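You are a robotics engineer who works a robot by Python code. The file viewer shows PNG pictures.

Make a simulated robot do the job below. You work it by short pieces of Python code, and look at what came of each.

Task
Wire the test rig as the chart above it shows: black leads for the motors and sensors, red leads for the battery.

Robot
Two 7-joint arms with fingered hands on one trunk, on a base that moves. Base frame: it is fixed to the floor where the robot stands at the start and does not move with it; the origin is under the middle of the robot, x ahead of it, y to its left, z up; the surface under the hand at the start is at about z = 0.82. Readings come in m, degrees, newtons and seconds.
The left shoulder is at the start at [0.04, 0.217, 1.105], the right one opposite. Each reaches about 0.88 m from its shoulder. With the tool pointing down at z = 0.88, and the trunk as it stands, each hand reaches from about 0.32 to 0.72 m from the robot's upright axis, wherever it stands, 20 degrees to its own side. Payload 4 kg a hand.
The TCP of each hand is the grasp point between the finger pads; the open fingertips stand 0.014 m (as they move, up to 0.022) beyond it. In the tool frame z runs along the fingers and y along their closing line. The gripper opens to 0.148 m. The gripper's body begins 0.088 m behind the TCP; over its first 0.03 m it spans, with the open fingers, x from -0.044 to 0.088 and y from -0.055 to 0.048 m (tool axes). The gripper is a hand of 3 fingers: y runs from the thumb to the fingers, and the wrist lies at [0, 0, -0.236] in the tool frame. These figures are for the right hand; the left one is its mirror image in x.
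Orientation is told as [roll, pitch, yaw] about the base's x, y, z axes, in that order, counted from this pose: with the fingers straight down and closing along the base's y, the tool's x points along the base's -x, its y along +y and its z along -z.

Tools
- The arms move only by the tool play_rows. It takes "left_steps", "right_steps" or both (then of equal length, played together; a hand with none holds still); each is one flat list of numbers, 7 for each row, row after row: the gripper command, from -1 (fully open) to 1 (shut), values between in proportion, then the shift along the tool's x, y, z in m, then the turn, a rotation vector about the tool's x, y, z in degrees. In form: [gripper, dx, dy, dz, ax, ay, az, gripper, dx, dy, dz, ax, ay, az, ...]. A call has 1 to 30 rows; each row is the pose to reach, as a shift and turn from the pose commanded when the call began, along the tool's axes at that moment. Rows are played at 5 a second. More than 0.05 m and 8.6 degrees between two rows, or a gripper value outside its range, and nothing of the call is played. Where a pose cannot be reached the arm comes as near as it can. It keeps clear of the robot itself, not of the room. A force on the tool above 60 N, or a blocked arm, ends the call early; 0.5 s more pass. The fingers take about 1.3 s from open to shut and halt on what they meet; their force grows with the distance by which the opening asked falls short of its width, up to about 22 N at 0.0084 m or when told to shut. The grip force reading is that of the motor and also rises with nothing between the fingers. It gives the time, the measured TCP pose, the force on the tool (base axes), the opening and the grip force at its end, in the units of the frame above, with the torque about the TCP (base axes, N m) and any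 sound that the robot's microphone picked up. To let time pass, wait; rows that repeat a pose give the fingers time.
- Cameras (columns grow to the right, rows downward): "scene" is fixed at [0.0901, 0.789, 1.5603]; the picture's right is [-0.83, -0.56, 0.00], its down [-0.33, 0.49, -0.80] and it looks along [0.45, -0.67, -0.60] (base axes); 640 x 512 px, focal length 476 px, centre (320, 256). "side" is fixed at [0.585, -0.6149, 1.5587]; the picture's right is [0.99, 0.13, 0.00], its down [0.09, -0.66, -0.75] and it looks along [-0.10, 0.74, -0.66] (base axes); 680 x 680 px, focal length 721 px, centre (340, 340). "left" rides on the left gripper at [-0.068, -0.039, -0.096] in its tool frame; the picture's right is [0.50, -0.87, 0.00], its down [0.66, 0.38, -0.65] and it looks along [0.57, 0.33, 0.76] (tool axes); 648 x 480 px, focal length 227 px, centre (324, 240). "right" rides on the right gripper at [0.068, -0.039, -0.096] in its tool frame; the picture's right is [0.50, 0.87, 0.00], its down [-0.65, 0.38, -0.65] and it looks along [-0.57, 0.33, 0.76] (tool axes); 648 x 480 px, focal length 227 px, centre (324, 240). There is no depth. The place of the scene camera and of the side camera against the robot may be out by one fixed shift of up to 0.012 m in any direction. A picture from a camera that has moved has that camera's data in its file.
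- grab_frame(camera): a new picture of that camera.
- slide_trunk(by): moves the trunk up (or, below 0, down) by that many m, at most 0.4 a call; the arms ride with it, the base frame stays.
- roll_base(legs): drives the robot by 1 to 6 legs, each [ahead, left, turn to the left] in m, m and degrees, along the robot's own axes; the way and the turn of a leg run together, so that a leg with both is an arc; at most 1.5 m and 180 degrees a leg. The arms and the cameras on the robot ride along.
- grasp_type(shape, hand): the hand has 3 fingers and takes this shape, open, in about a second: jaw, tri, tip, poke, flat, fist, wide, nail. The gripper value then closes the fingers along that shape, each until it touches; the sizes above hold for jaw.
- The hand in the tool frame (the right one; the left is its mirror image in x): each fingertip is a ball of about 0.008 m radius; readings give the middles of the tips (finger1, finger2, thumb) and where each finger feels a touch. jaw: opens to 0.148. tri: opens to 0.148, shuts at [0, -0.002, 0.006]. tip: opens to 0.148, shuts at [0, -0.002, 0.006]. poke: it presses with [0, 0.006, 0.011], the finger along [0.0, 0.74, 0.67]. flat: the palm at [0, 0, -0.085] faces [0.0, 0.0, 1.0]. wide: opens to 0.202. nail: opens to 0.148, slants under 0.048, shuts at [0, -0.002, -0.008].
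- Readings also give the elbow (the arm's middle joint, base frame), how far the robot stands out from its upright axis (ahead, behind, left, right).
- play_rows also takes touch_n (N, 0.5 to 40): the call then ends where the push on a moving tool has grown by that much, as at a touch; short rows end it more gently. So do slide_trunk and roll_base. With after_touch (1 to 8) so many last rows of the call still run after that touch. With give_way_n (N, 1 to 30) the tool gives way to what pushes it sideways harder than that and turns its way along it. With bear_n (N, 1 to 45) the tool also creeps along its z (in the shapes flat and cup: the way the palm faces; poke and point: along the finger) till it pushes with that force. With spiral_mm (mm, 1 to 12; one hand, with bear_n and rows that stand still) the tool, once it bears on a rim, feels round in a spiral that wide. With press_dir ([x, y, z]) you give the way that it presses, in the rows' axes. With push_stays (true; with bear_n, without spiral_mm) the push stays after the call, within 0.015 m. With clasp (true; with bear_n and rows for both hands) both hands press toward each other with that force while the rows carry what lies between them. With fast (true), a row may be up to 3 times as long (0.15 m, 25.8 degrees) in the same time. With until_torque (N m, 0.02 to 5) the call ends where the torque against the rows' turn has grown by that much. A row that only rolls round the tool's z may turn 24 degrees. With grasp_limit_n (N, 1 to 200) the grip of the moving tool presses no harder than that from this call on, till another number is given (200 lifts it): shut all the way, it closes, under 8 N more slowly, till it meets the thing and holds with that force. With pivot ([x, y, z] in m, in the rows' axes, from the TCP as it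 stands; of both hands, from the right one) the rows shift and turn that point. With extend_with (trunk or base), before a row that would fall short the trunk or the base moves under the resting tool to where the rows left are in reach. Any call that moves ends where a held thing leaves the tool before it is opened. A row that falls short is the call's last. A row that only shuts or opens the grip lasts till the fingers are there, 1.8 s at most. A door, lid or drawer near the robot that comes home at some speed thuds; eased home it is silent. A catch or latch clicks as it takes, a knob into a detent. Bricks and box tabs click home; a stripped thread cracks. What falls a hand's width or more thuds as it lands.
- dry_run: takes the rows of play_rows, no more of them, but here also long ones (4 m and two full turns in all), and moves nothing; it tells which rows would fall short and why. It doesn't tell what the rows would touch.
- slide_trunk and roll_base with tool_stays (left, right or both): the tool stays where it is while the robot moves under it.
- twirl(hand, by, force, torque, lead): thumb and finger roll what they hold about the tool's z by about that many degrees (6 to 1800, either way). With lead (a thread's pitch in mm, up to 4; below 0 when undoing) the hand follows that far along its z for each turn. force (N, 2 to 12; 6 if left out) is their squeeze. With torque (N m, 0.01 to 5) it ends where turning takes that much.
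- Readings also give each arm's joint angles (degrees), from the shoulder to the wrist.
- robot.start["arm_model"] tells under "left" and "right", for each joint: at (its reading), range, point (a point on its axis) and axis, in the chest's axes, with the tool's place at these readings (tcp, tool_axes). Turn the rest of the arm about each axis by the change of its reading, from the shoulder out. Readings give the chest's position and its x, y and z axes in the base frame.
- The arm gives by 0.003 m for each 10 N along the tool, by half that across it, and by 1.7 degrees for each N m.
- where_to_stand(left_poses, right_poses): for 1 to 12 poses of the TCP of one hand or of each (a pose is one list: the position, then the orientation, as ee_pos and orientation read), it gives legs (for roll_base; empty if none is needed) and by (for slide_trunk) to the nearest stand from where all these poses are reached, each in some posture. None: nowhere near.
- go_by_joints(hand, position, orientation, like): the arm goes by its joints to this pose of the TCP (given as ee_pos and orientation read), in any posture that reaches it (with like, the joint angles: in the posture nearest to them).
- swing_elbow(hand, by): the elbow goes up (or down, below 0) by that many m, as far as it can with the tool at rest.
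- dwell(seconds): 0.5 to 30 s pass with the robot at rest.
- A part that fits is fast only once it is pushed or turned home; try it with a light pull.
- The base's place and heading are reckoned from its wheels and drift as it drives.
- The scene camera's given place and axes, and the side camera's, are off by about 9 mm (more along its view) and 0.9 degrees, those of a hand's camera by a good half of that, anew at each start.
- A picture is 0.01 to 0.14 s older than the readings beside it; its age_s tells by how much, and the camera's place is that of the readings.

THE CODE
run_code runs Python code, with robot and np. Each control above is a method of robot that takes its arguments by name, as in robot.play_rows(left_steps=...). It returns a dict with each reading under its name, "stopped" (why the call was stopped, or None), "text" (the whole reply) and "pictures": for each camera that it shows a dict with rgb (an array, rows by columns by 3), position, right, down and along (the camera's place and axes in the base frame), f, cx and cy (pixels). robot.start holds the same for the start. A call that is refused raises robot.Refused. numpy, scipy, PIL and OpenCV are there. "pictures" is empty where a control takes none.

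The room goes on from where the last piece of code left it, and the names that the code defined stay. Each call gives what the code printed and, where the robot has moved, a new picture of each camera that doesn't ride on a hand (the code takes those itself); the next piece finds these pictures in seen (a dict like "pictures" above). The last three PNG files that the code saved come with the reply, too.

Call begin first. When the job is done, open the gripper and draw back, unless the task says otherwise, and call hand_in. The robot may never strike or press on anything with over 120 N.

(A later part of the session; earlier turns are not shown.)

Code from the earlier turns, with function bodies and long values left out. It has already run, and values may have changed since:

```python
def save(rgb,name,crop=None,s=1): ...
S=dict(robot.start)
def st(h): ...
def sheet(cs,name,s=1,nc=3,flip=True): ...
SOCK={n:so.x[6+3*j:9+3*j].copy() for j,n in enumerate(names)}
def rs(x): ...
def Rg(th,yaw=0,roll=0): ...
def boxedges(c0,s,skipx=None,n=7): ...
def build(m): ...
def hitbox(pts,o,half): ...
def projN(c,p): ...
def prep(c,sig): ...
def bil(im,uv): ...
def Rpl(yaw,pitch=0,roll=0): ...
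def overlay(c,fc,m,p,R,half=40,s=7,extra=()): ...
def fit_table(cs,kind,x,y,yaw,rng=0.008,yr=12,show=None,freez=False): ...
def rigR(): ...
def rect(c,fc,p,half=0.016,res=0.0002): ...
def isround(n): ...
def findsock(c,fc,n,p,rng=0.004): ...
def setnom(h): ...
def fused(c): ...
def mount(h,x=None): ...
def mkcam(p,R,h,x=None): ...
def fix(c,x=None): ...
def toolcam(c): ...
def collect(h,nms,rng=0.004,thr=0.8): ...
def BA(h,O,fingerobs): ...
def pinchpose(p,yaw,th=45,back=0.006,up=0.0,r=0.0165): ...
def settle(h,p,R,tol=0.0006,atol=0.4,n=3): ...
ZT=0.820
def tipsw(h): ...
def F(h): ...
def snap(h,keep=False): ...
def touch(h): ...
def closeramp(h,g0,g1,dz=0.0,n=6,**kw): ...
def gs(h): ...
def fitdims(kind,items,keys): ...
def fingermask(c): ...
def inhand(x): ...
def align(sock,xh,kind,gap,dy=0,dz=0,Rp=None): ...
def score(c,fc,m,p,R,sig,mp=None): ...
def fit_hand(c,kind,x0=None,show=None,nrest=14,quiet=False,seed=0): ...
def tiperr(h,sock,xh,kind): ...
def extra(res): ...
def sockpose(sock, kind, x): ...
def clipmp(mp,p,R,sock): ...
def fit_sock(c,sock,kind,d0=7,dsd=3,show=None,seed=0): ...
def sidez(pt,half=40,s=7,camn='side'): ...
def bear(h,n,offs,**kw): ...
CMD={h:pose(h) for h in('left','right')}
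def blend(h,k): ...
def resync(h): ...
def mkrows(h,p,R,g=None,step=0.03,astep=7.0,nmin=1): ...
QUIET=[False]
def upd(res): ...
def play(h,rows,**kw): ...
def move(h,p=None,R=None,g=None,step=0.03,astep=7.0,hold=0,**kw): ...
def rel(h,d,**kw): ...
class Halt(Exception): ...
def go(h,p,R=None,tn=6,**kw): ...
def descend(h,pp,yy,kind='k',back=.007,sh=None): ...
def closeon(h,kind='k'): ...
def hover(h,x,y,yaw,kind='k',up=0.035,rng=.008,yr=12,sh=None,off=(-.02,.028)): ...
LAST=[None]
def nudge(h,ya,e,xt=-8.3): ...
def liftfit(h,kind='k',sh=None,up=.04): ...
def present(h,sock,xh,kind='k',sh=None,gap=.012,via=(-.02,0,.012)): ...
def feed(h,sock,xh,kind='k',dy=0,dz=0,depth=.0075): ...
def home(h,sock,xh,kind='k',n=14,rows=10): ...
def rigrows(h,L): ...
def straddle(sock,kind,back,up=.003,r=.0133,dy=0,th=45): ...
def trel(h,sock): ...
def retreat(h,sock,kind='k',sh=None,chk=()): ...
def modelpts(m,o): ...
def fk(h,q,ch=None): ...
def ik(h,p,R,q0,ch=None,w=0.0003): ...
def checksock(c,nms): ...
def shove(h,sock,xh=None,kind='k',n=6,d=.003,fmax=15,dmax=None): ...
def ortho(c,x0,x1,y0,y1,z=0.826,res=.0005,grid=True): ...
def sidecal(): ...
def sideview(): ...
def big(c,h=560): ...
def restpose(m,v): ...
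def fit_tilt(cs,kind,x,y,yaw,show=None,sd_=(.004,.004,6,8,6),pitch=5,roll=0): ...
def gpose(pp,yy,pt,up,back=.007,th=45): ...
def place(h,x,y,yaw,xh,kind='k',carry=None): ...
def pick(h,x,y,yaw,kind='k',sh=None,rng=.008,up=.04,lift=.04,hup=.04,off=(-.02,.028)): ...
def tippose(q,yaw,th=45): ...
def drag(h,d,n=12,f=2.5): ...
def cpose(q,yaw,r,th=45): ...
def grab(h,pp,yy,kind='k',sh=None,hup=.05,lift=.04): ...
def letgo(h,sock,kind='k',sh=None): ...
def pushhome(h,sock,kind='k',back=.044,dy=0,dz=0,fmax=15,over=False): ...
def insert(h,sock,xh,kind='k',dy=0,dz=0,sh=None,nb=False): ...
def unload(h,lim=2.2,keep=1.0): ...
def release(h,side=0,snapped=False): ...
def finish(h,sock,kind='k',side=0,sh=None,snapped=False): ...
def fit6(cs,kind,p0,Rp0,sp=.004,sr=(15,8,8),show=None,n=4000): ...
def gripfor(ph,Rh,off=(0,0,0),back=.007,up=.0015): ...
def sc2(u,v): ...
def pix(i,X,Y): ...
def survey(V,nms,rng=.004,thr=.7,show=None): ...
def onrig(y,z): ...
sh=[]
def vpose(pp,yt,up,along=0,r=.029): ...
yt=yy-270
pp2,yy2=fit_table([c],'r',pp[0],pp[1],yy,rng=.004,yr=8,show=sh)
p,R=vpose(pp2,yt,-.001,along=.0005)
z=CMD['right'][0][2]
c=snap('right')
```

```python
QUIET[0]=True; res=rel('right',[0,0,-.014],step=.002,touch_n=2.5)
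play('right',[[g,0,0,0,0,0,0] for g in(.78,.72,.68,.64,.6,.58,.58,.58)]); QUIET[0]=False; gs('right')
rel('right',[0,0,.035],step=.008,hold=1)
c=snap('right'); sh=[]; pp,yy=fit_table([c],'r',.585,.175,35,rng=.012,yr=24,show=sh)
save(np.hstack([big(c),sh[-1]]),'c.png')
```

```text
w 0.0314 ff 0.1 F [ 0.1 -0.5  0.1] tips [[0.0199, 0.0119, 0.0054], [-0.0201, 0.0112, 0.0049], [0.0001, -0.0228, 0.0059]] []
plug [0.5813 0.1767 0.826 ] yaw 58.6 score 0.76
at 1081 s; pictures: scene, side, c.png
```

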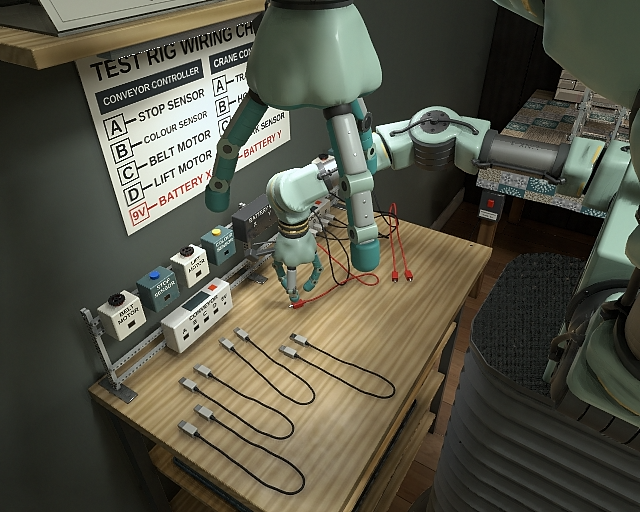

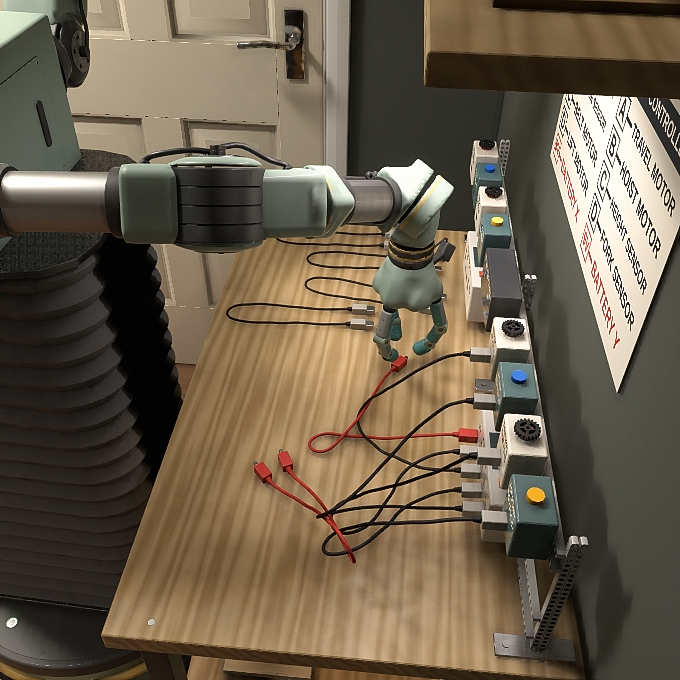

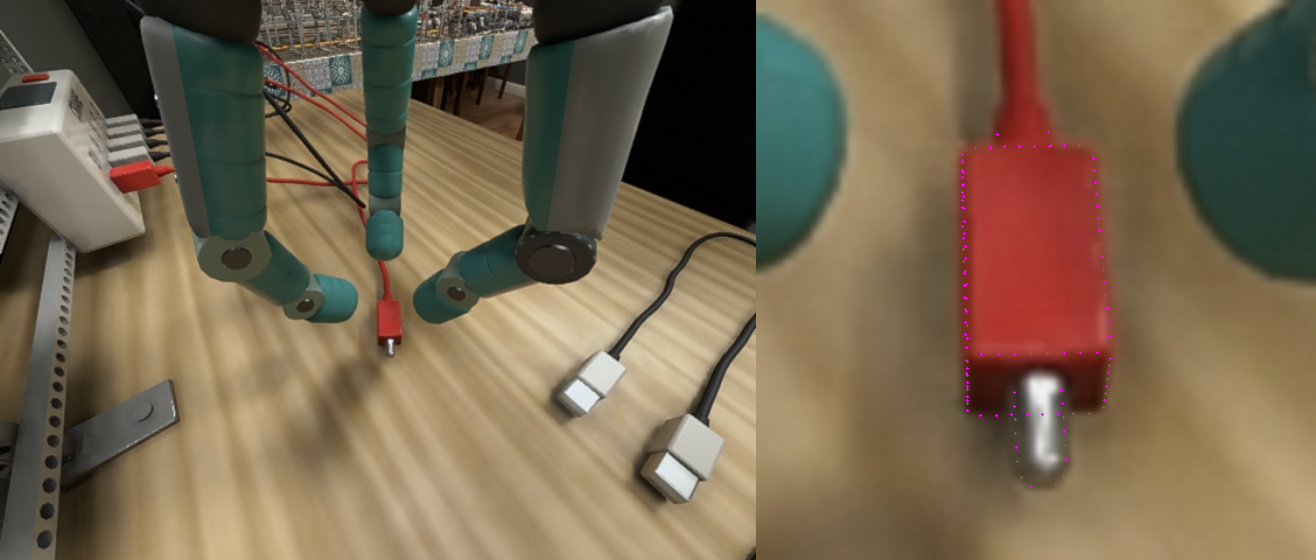

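```python
go('right',np.array([.55,.19,.92]),Rg(0,-230))
go('right',np.array([.54,.20,.93]),Rg(5,-140))
go('right',np.array([.54,.20,.93]),Rg(15,-50))
go('right',np.array([.55,.20,.92]),Rg(45,20),g=.65); st('right')
p,R=pinchpose(pp,yy,up=.04); print(ik('right',p,R,S['right_joint angles']))
sh=[]; xh=pick('right',pp[0],pp[1],yy,kind='r',sh=sh,rng=.004,off=(-.01,.02))
st('right'); save(np.hstack(sh),'a.png')
```

```text
right p [0.55, 0.1996, 0.9206] o [-45.2, -0.2, 110.1] F [0.7, -0.4, -0.3] w 0.0253 ff 0.1 q [72.3, 20.0, -85.3, 111.2, 59.6, -94.7, -79.1] el [0.3597, -0.1337, 1.0771]
(array([  94.8721,   24.4743, -124.6912,   92.2173,   77.2792,  -15.5139, -151.3301]), np.float64(0.00010270219232309809), np.float64(20.669931342263993), array([ 0.3659, -0.1701,  1.1927]))
plug [0.582  0.1785 0.826 ] yaw 57.0 score 0.66
plug [0.5815 0.179  0.826 ] yaw 57.1 score 0.74
finger z [0.0095 0.0084] mid rel plug [-8.8 -0.9  3. ] F [0.1 0.3 1.7] ['right_touch: [[0.0135, 0.0123, 0.0134], [-0.0139, 0.013, 0.0153], -]']
w 0.0195 ff 21.7 F [0.2 0.3 0.3] tips [[0.0119, 0.0027, 0.0031], [-0.012, 0.003, 0.0034], [-0.0001, -0.007, 0.0001]] ['right_touch: [[0.0077, 0.003, 0.0029], [-0.007, 0.003, 0.0039], [0.0008, -0.003, 0.0045]]']
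inhand [ 7.1  0.4 -9.2 -0.8  8.3  1.4] sd [0.1 0.1 0.1 0.5 0.7 0.4] sc 0.48 pin [-0.2  0.  -4.4]
right p [np.float64(0.5779407535439847), np.float64(0.17475548846729375), np.float64(0.8793049964223737)] o [np.float64(-45.037559231812146), np.float64(-0.13072124417076875), np.float64(147.22604242256818)] F [-0.3, -0.8, -0.3] w 0.0188 ff 22.2 q [75.5, 30.8, -92.0, 94.3, 79.0, -43.0, -156.5] el [0.341, -0.1971, 1.0951]
at 1109 s; pictures: scene, side, a.png
```

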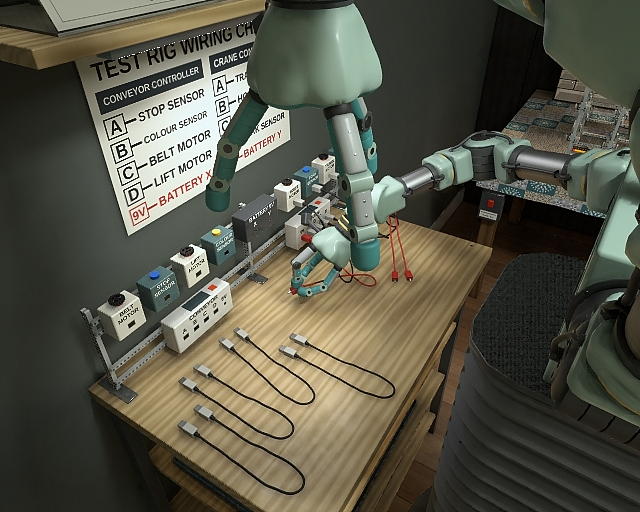

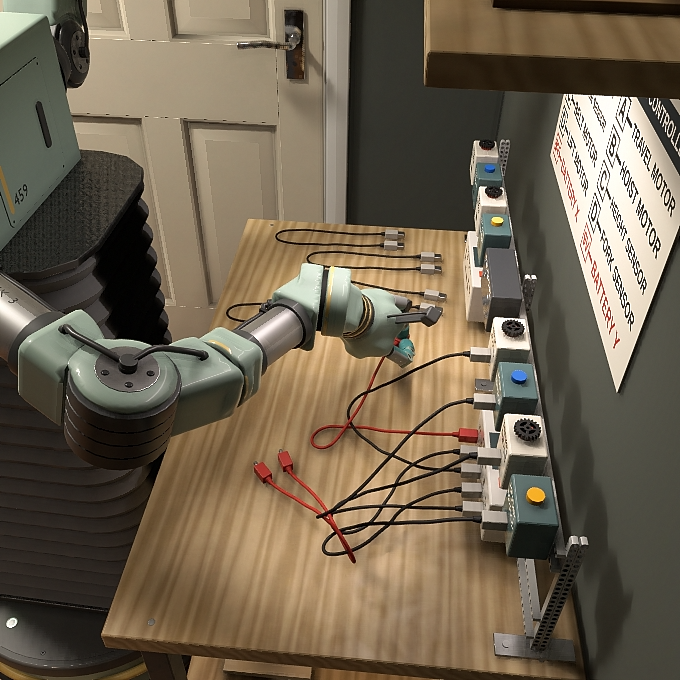

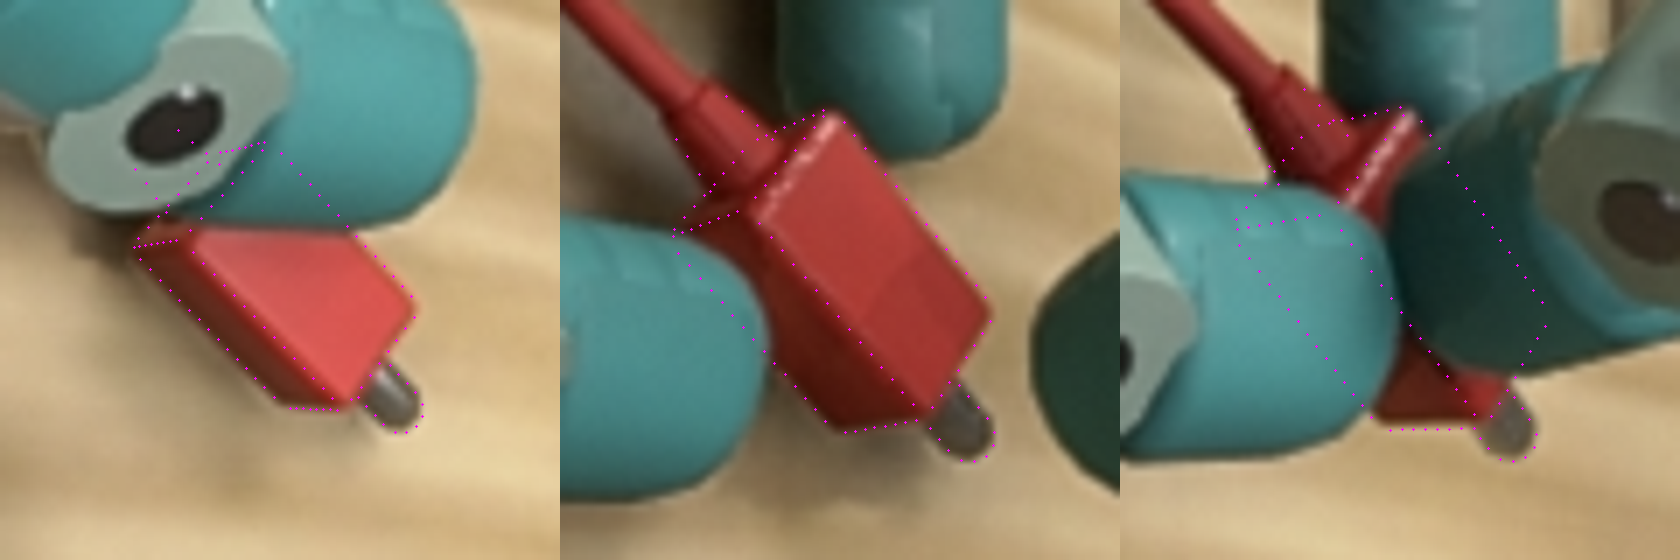

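```python
go('right',np.array([.585,.165,.95]),Rg(45,15),tn=4,step=.015); print(F('right'))
sh=[]; xh=present('right','bY',xh,kind='r',sh=sh); print(F('right'))
save(np.hstack([big(LAST[0])]+sh),'b.png')
```

```text
[-0.2 -0.2 -0.9]
inhand [ 5.7 -0.3 -8.1 -1.1 11.5  1.3] sd [0.1 0.1 0.2 0.1 0.2 0.2] sc 0.36 pin [-1.4 -0.5 -4.7]
sock seen [0.  0.  0.6] 0.81 tip [-13.1   0.6  -0.6] q [81.3, 21.4, -86.1, 101.2, 59.5, -98.3, -67.9]
[-0.5  0.5  0.4]
at 1118 s; pictures: scene, side, b.png
```

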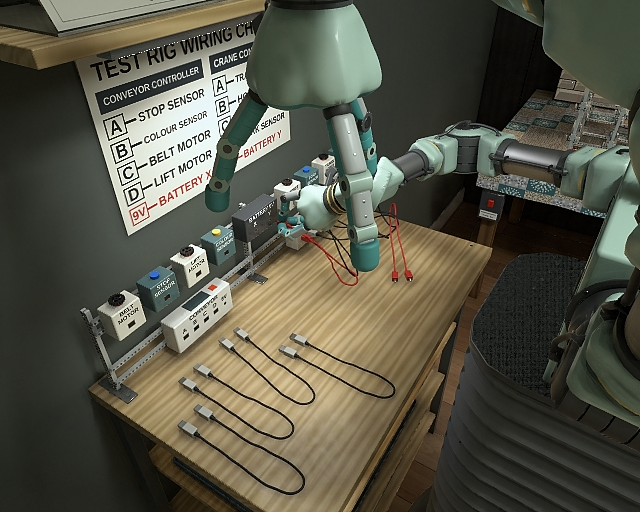

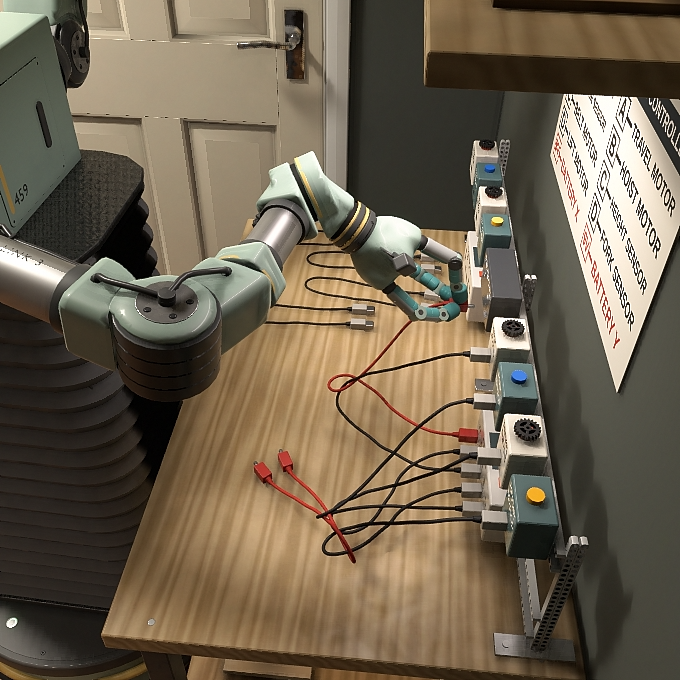

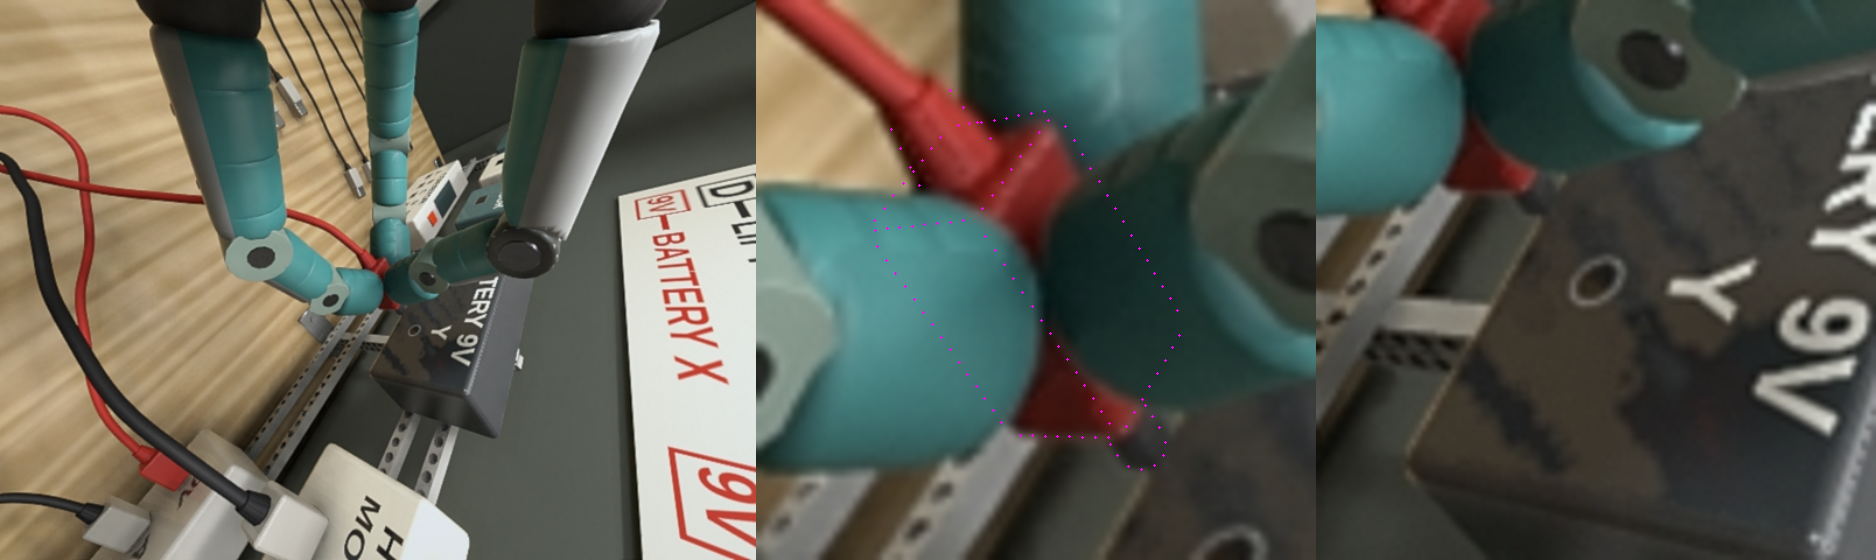

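```python
xh=np.array([5.8,-.2,-8.9,-1,9.8,1.3]); sh=[]
ok,x=insert('right','bY',xh,kind='r',dz=.0005,sh=sh); print(ok,x)
save(np.hstack([big(LAST[0])]+sh),'c.png')
```

```text
fed [4.1 0.2 1.5] F [-1.7 -0.2  0.3] stop
  shove [ 5.  -0.1  2.1] [-4.2 -1.  -0.6] 0.0191
  shove [ 6.   0.1 -0. ] [-8.7 -1.   0.4] 0.0191
>> heard: snap
  shove [11.7 -0.   1.4] [-8.   0.1  0.1] 0.0192
insock bY [ 9.7 -0.4 -0.4  3.2  9.2  1. ] sd [0.1 0.  0.1 0.4 0.6 0.2] sc 0.37
True [ 9.7189 -0.3745 -0.4052  3.2174  9.1942  0.9829]
at 1126 s; pictures: scene, side, c.png
```

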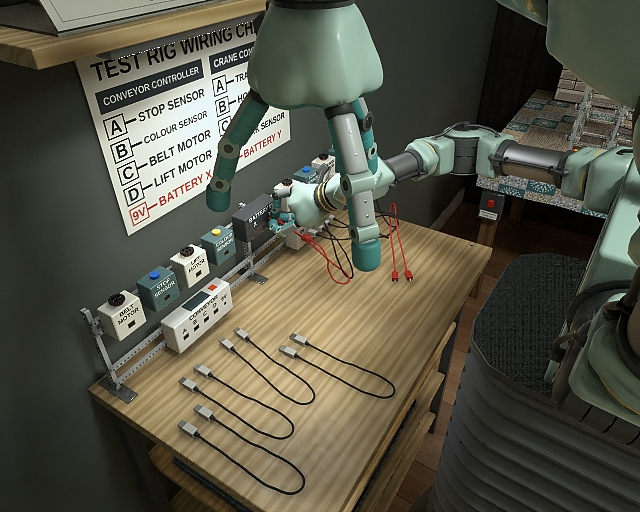

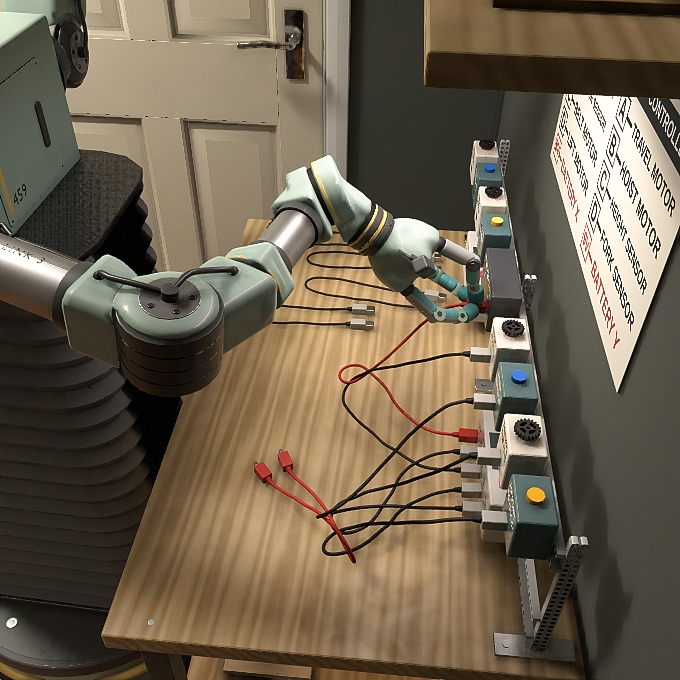

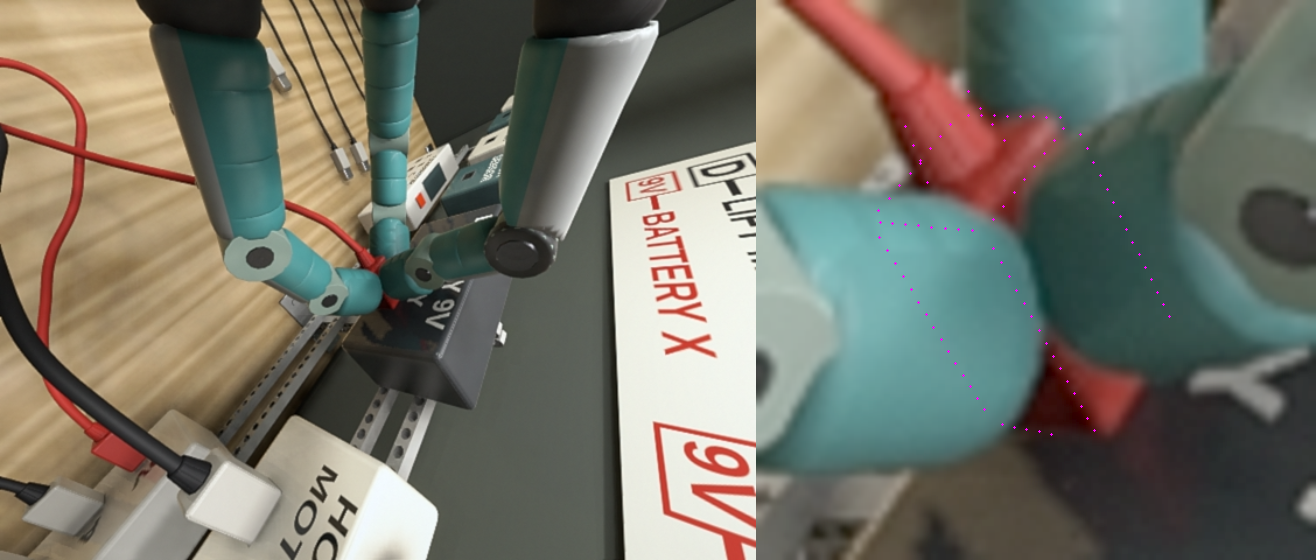

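```python
sh=[]; r=finish('right','bY',kind='r',sh=sh,snapped=ok); print(r)
c0=LAST[0]
go('right',CMD['right'][0]+[-.07,.02,.04],step=.015)
go('right',np.array([.44,.0,1.03]),Rg(25,0),hold=2); c=snap('right'); st('right')
go('right',np.array([.45,-.09,1.03]),Rg(25,0),hold=2); c2=snap('right')
save(np.hstack([big(c0)]+sh),'a.png'); save(np.hstack([big(c,700),big(c2,700)]),'b.png')
sv=sideview(); save(sv['rgb'],'c.png',crop=(240,400,500,590),s=5)
```

```text
unloaded F [-1.7 -0.9 -1. ]
w 0.0237 ff 0.1 F [-0.2 -0.3 -0.8] tips [[0.0174, 0.0083, 0.0055], [-0.0159, 0.0084, 0.0054], [-0.0001, -0.0179, 0.005]] []
straddle [[-36.9, -9.4, 1.3], [-35.7, 9.4, 1.4], [-24.9, 0.7, 12.9]] [-0.4 -0.7  0. ]
  shove [-33.4  -0.2   3.8] [-0.3 -0.1  0.2] 0.0065
  shove [-30.3  -0.8   4.2] [-1.1  0.3  0.1] 0.0065
  shove [-28.2  -0.3   3.6] [-3.6 -0.1 -0.5] 0.0067
  shove [-28.2  -0.5   3.5] [-9.   0.   0.9] 0.0051
insock bY [10.2  0.2  0.6  1.7  0.5  0.4] sd [0.  0.  0.  0.  0.2 0.2] sc 0.82
(True, array([10.1608,  0.2492,  0.5579,  1.6704,  0.4655,  0.4321]))
right p [np.float64(0.43994441168749393), np.float64(-0.00030157275081558327), np.float64(1.0303599856244037)] o [np.float64(-25.03987214244154), np.float64(-0.34032482020467314), np.float64(90.20417149701197)] F [0.0, 0.5, -0.4] w 0.0276 ff 0.1 q [99.2, 45.3, -87.3, 133.0, 111.6, -110.7, -57.0] el [0.2983, -0.2758, 1.2277]
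at 1163 s; pictures: scene, side, a.png, b.png, c.png
```

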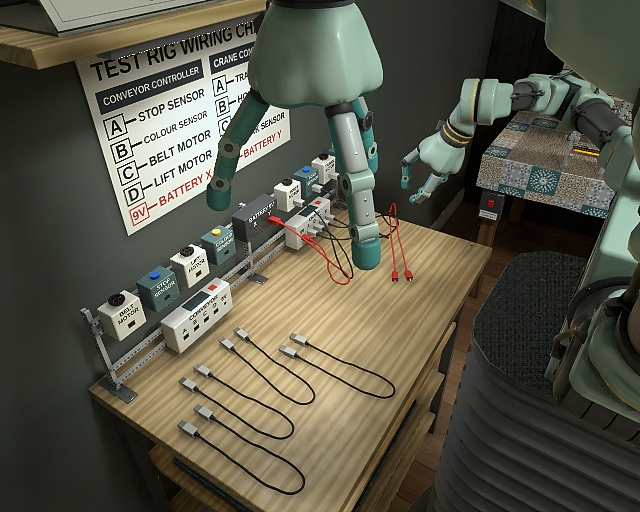

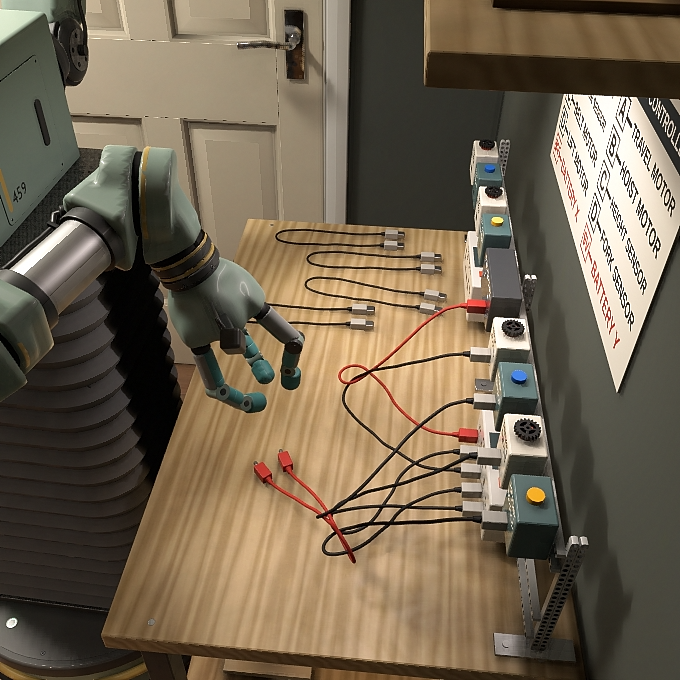

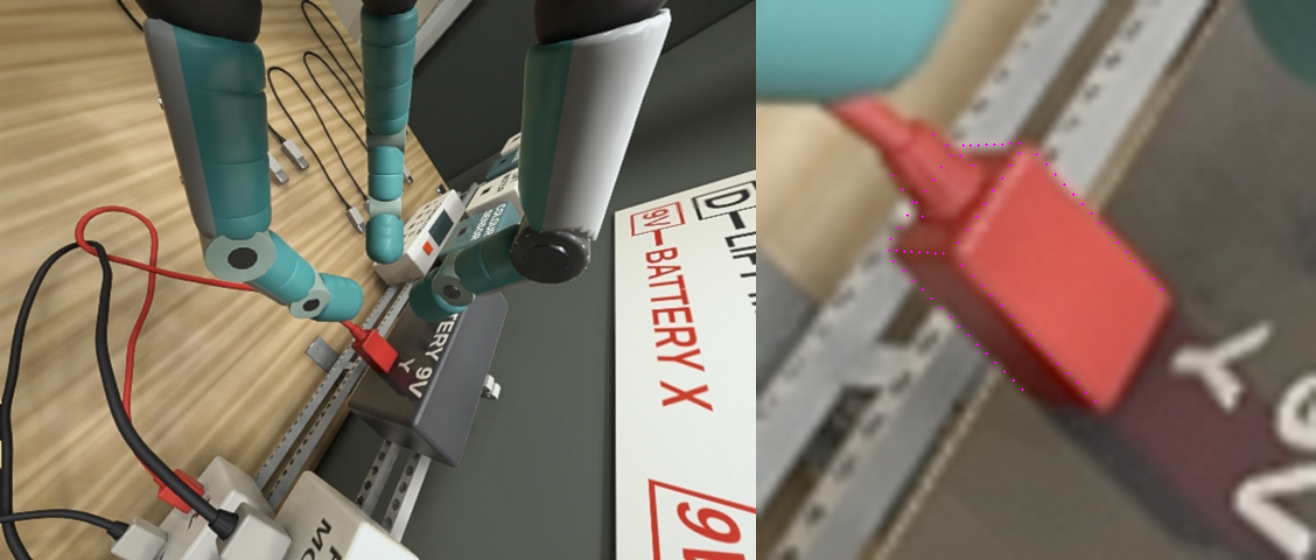

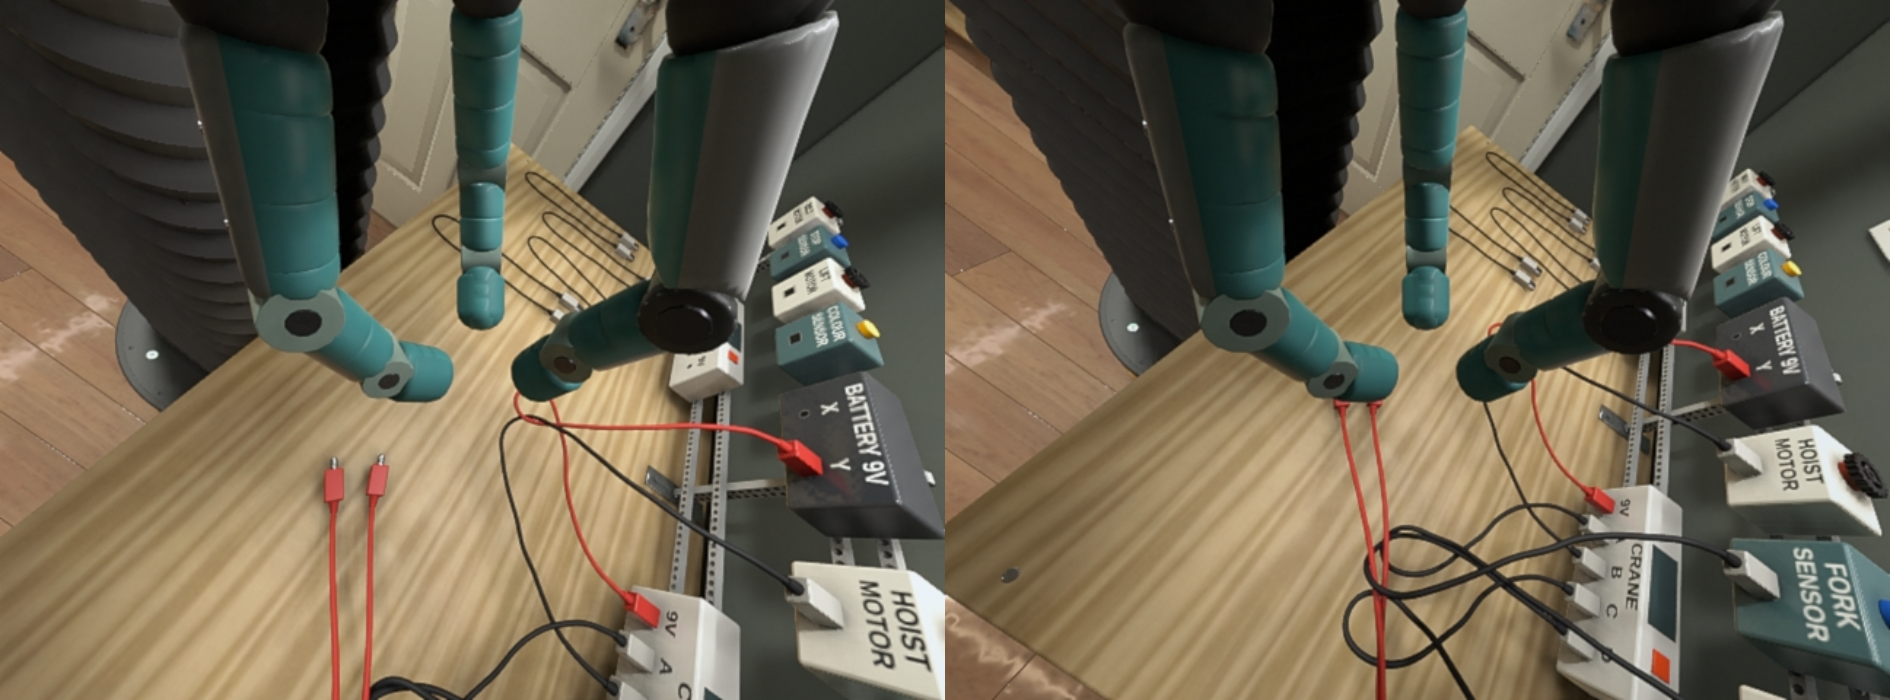

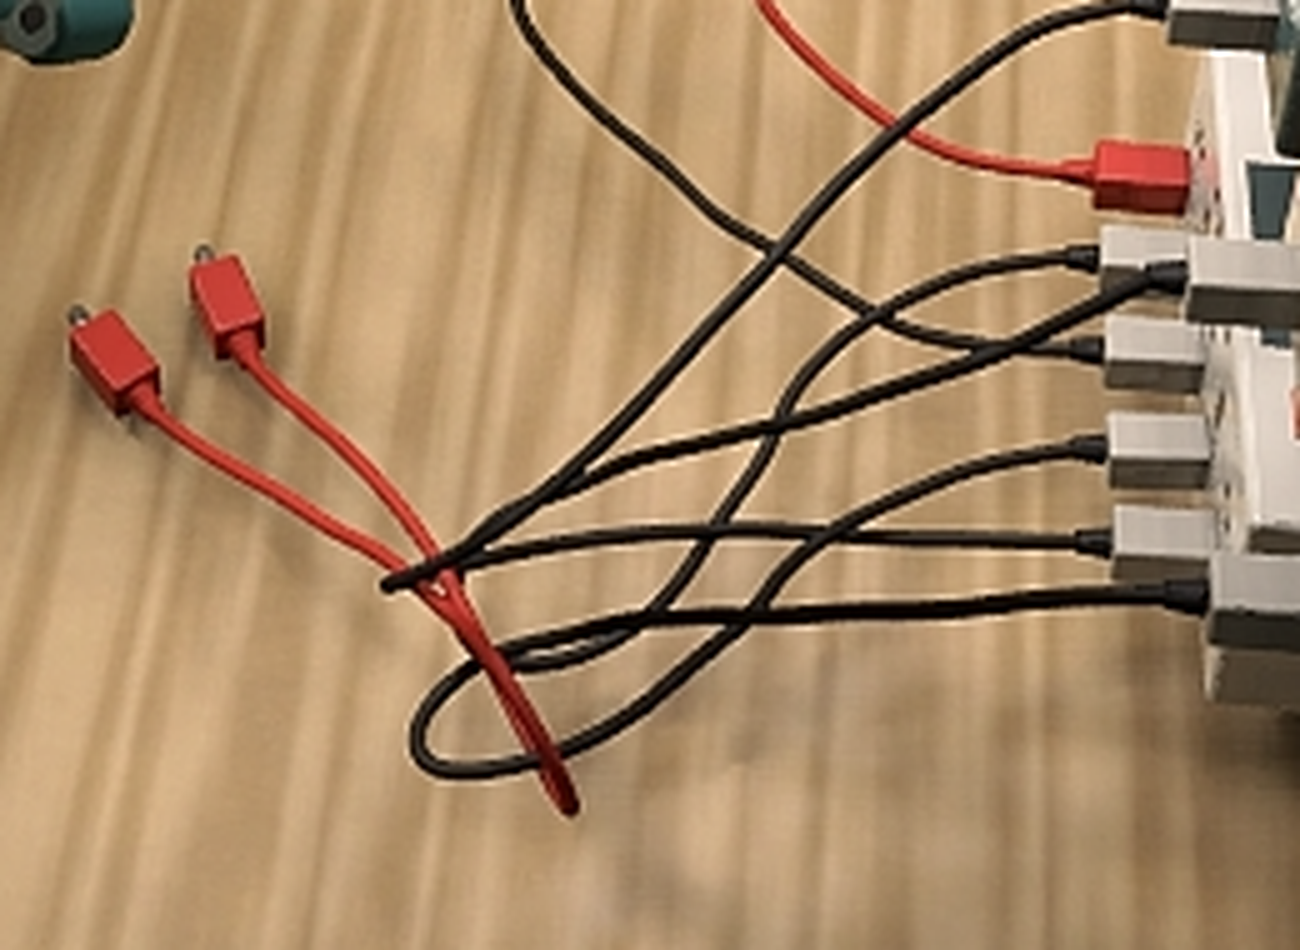

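```python
go('right',np.array([.49,.16,1.04]),Rg(45,2))
res=upd(robot.roll_base(legs=[[-.009,.178,0]])); print(res['stopped']); print([l for l in S['text'].split('\n') if 'robot' in l or 'chest' in l or 'heard' in l])
resync('right'); resync('left'); st('right')
SOCK1={k:v.copy() for k,v in SOCK.items()}
V3=[]
for p_ in [(.61,.31,.99),(.61,.38,.99),(.61,.46,.99),(.60,.53,.98),(.60,.50,.93),(.61,.44,.895),(.61,.38,.89)]:
    go('right',np.array(p_),Rg(45,2),hold=2); V3.append(snap('right')); print(S['right_joint angles'])
sheet(V3,'a.png',s=.75,nc=4)
sh=[]; survey(V3,['colour','lift','stop','belt','c9','cD','cC','cB','cA'],rng=.007,show=sh); save(np.vstack(sh),'b.png')
for n in ['colour','lift','stop','belt','c9','cD','cC','cB','cA']: print(n,((SOCK[n]-SOCK1[n])*1000).round(1))
```

```text
None
['robot x, y, heading: [-0.0253, 0.3549, -0.1]', 'chest position: [-0.0221, 0.3581, 1.1782]', 'chest axes: [[1.0, -0.004, -0.0034], [0.004, 1.0, -0.0028], [0.0034, 0.0028, 1.0]]']
right p [0.4816, 0.3381, 1.0385] o [-44.9, 0.2, 91.6] F [0.4, 0.4, 0.5] w 0.0276 ff 0.2 q [98.9, 17.0, -93.9, 125.5, 93.7, -119.7, -33.7] el [0.3684, 0.0568, 1.2331]
[85.8, 21.1, -87.4, 102.1, 72.8, -100.1, -68.4]
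[86.4, 10.8, -88.1, 94.1, 73.5, -102.1, -65.5]
[86.5, -1.9, -88.4, 81.7, 73.2, -102.0, -65.1]
[85.5, -13.6, -88.8, 68.4, 71.1, -99.8, -66.9]
[80.9, -8.7, -92.0, 74.1, 66.1, -97.6, -64.4]
[77.9, 0.4, -94.0, 81.1, 61.2, -93.8, -65.0]
[77.8, 9.7, -94.3, 90.4, 60.3, -93.4, -65.0]
colour too few 1
lift [0.6769 0.3514 0.9846] 2 0.1
stop too few 1
belt [0.6701 0.506  0.9859] 4 0.8
c9 [0.6776 0.2982 0.8713] 3 1.5
cD [0.6769 0.3263 0.8705] 3 1.3
cC [0.6761 0.3545 0.8702] 3 0.7
cB [0.675  0.3821 0.8705] 3 1.0
cA [0.6743 0.4102 0.8703] 5 0.7
colour [0. 0. 0.]
lift [-0.1  1.6 -0.6]
stop [0. 0. 0.]
belt [-1.   0.2  0.7]
c9 [-1.4  0.8  1.1]
cD [-1.   0.9  0.3]
cC [-0.8  1.1 -0. ]
cB [-0.8  0.7  0.3]
cA [-0.4  0.8  0.1]
at 1203 s; pictures: scene, side, a.png, b.png
```

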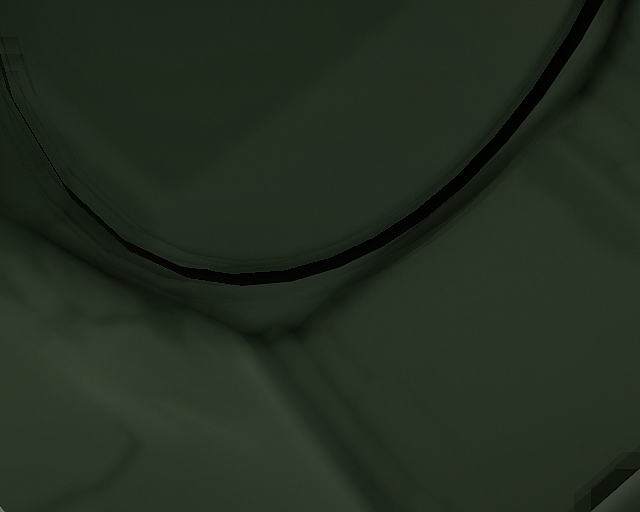

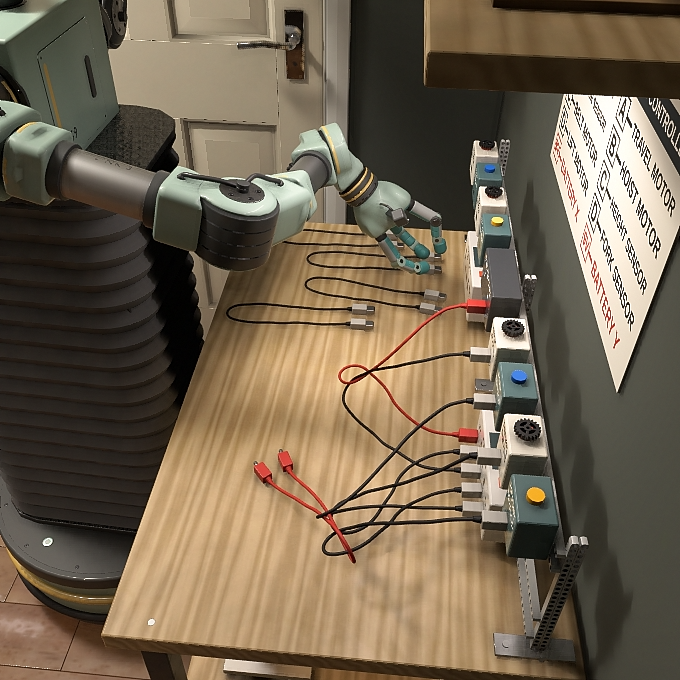

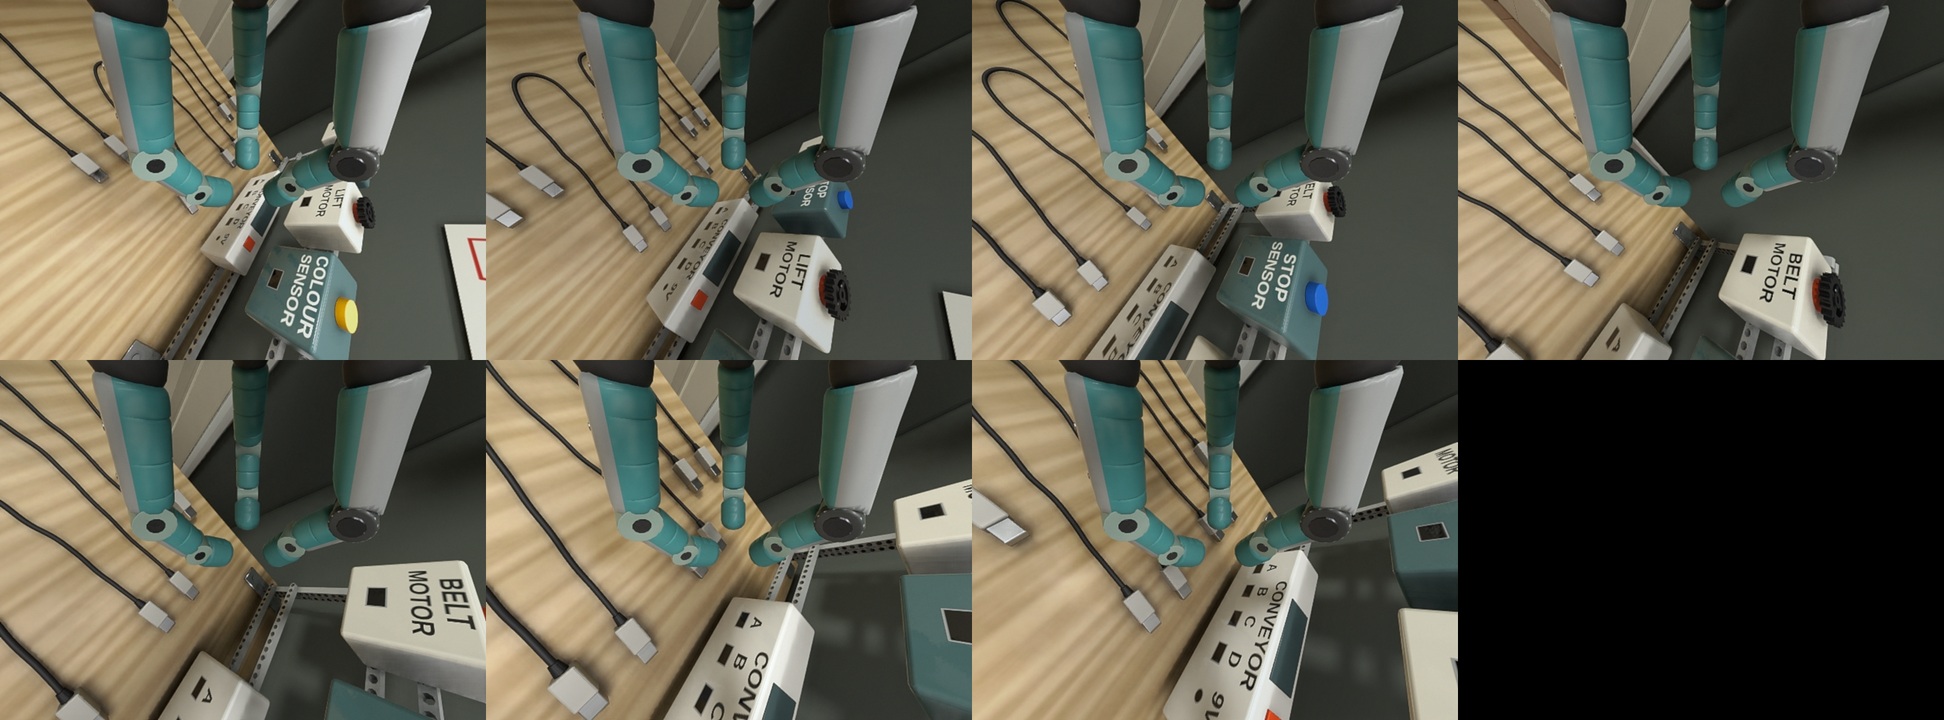

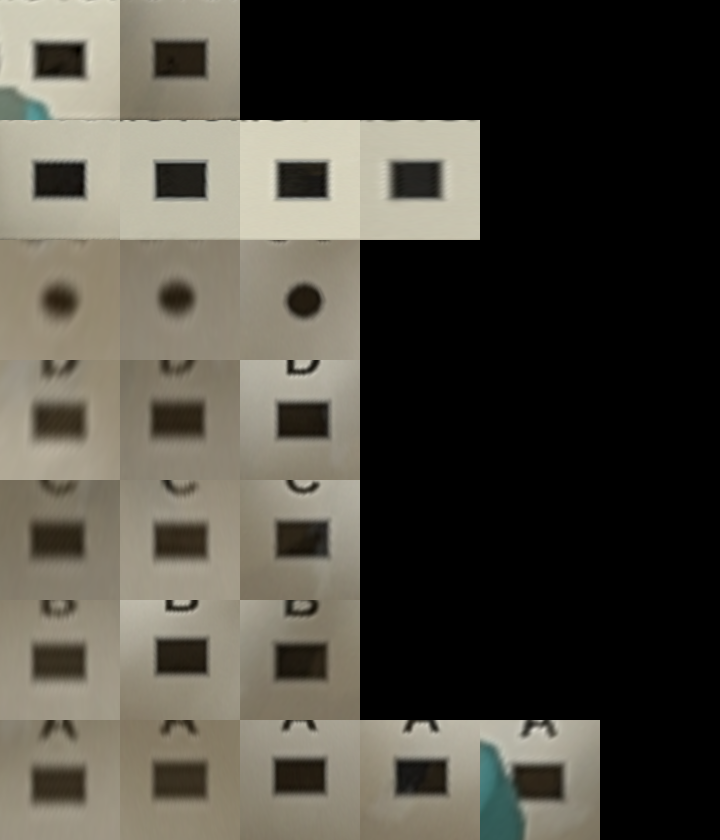

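```python
for n in SOCK: SOCK[n]=SOCK1[n]+[-.0007,.0008,.0001]
save(np.hstack([ortho(V3[i],.42,.70,.22,.58,res=.0006) for i in(1,2,3)]),'c.png')
```

```text
at 1203 s; pictures: c.png
```

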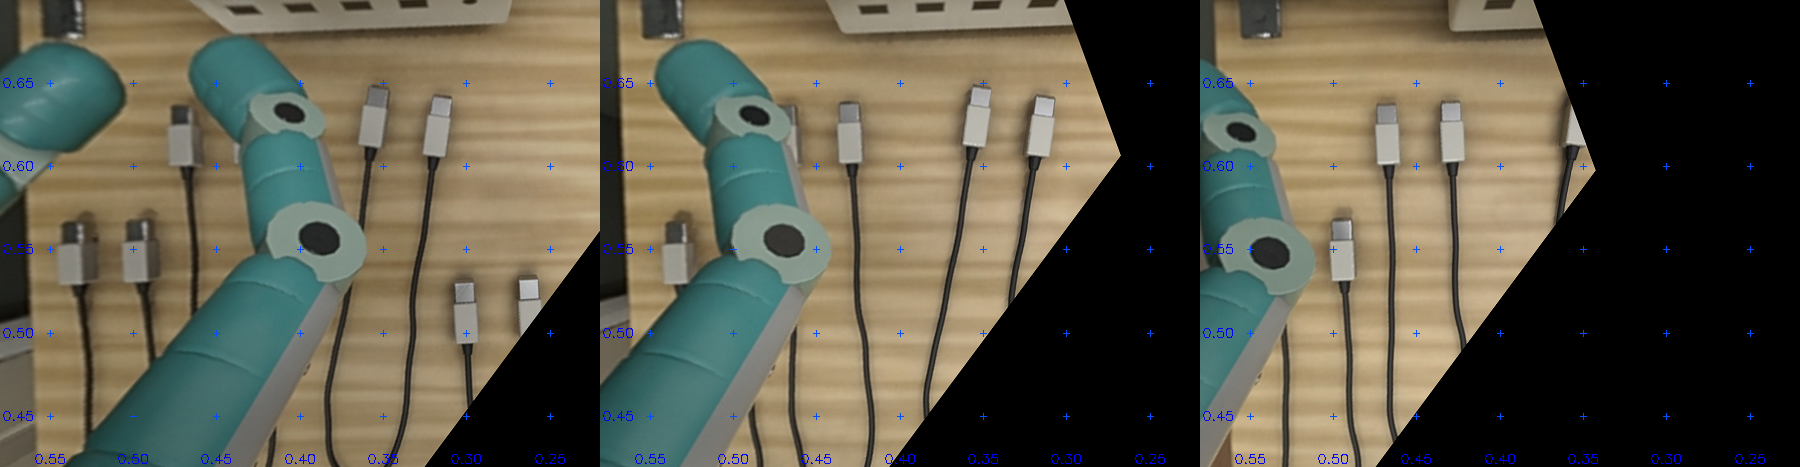

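```python
sh=[]; xh=pick('right',.614,.430,1,sh=sh,rng=.004)
xh=present('right','cA',xh,sh=sh,via=(-.015,0,.005))
save(np.hstack(sh),'a.png',s=.7)
```

```text
plug [0.6148 0.43   0.826 ] yaw 2.0 score 0.63
plug [0.6149 0.429  0.826 ] yaw 1.6 score 0.57
finger z [0.0078 0.0084] mid rel plug [-8.2  1.1  2.1] F [-0.5 -0.1  2.7] ['right_touch: [[0.0142, 0.0131, 0.015], [-0.0137, 0.013, 0.0157], -]']
w 0.0208 ff 21.9 F [ 0.5 -0.6  1. ] tips [[0.0118, 0.002, 0.002], [-0.0113, 0.0022, 0.0033], [-0.0001, -0.0068, 0.0004]] ['right_touch: [[0.0067, 0.003, 0.0014], [-0.0071, 0.0017, 0.0035], [0.0002, -0.0034, 0.0052]]']
inhand [ 6.6  0.  -8.1 -0.2  5.1 -1.5] sd [0.1 0.1 0.2 1.1 0.4 0.3] sc 0.38 pin [ 0.3  0.3 -4.2]
inhand [ 7.  -0.  -8.3  1.5  5.6 -1.3] sd [0.1 0.1 0.1 0.2 0.2 0.1] sc 0.33 pin [ 0.3  0.3 -4.2]
sock seen [-0.   0.4 -0.4] 0.98 tip [-11.1  -0.3  -0.9] q [75.4, 5.4, -95.8, 82.7, 50.5, -86.7, -67.2]
at 1222 s; pictures: scene, side, a.png
```

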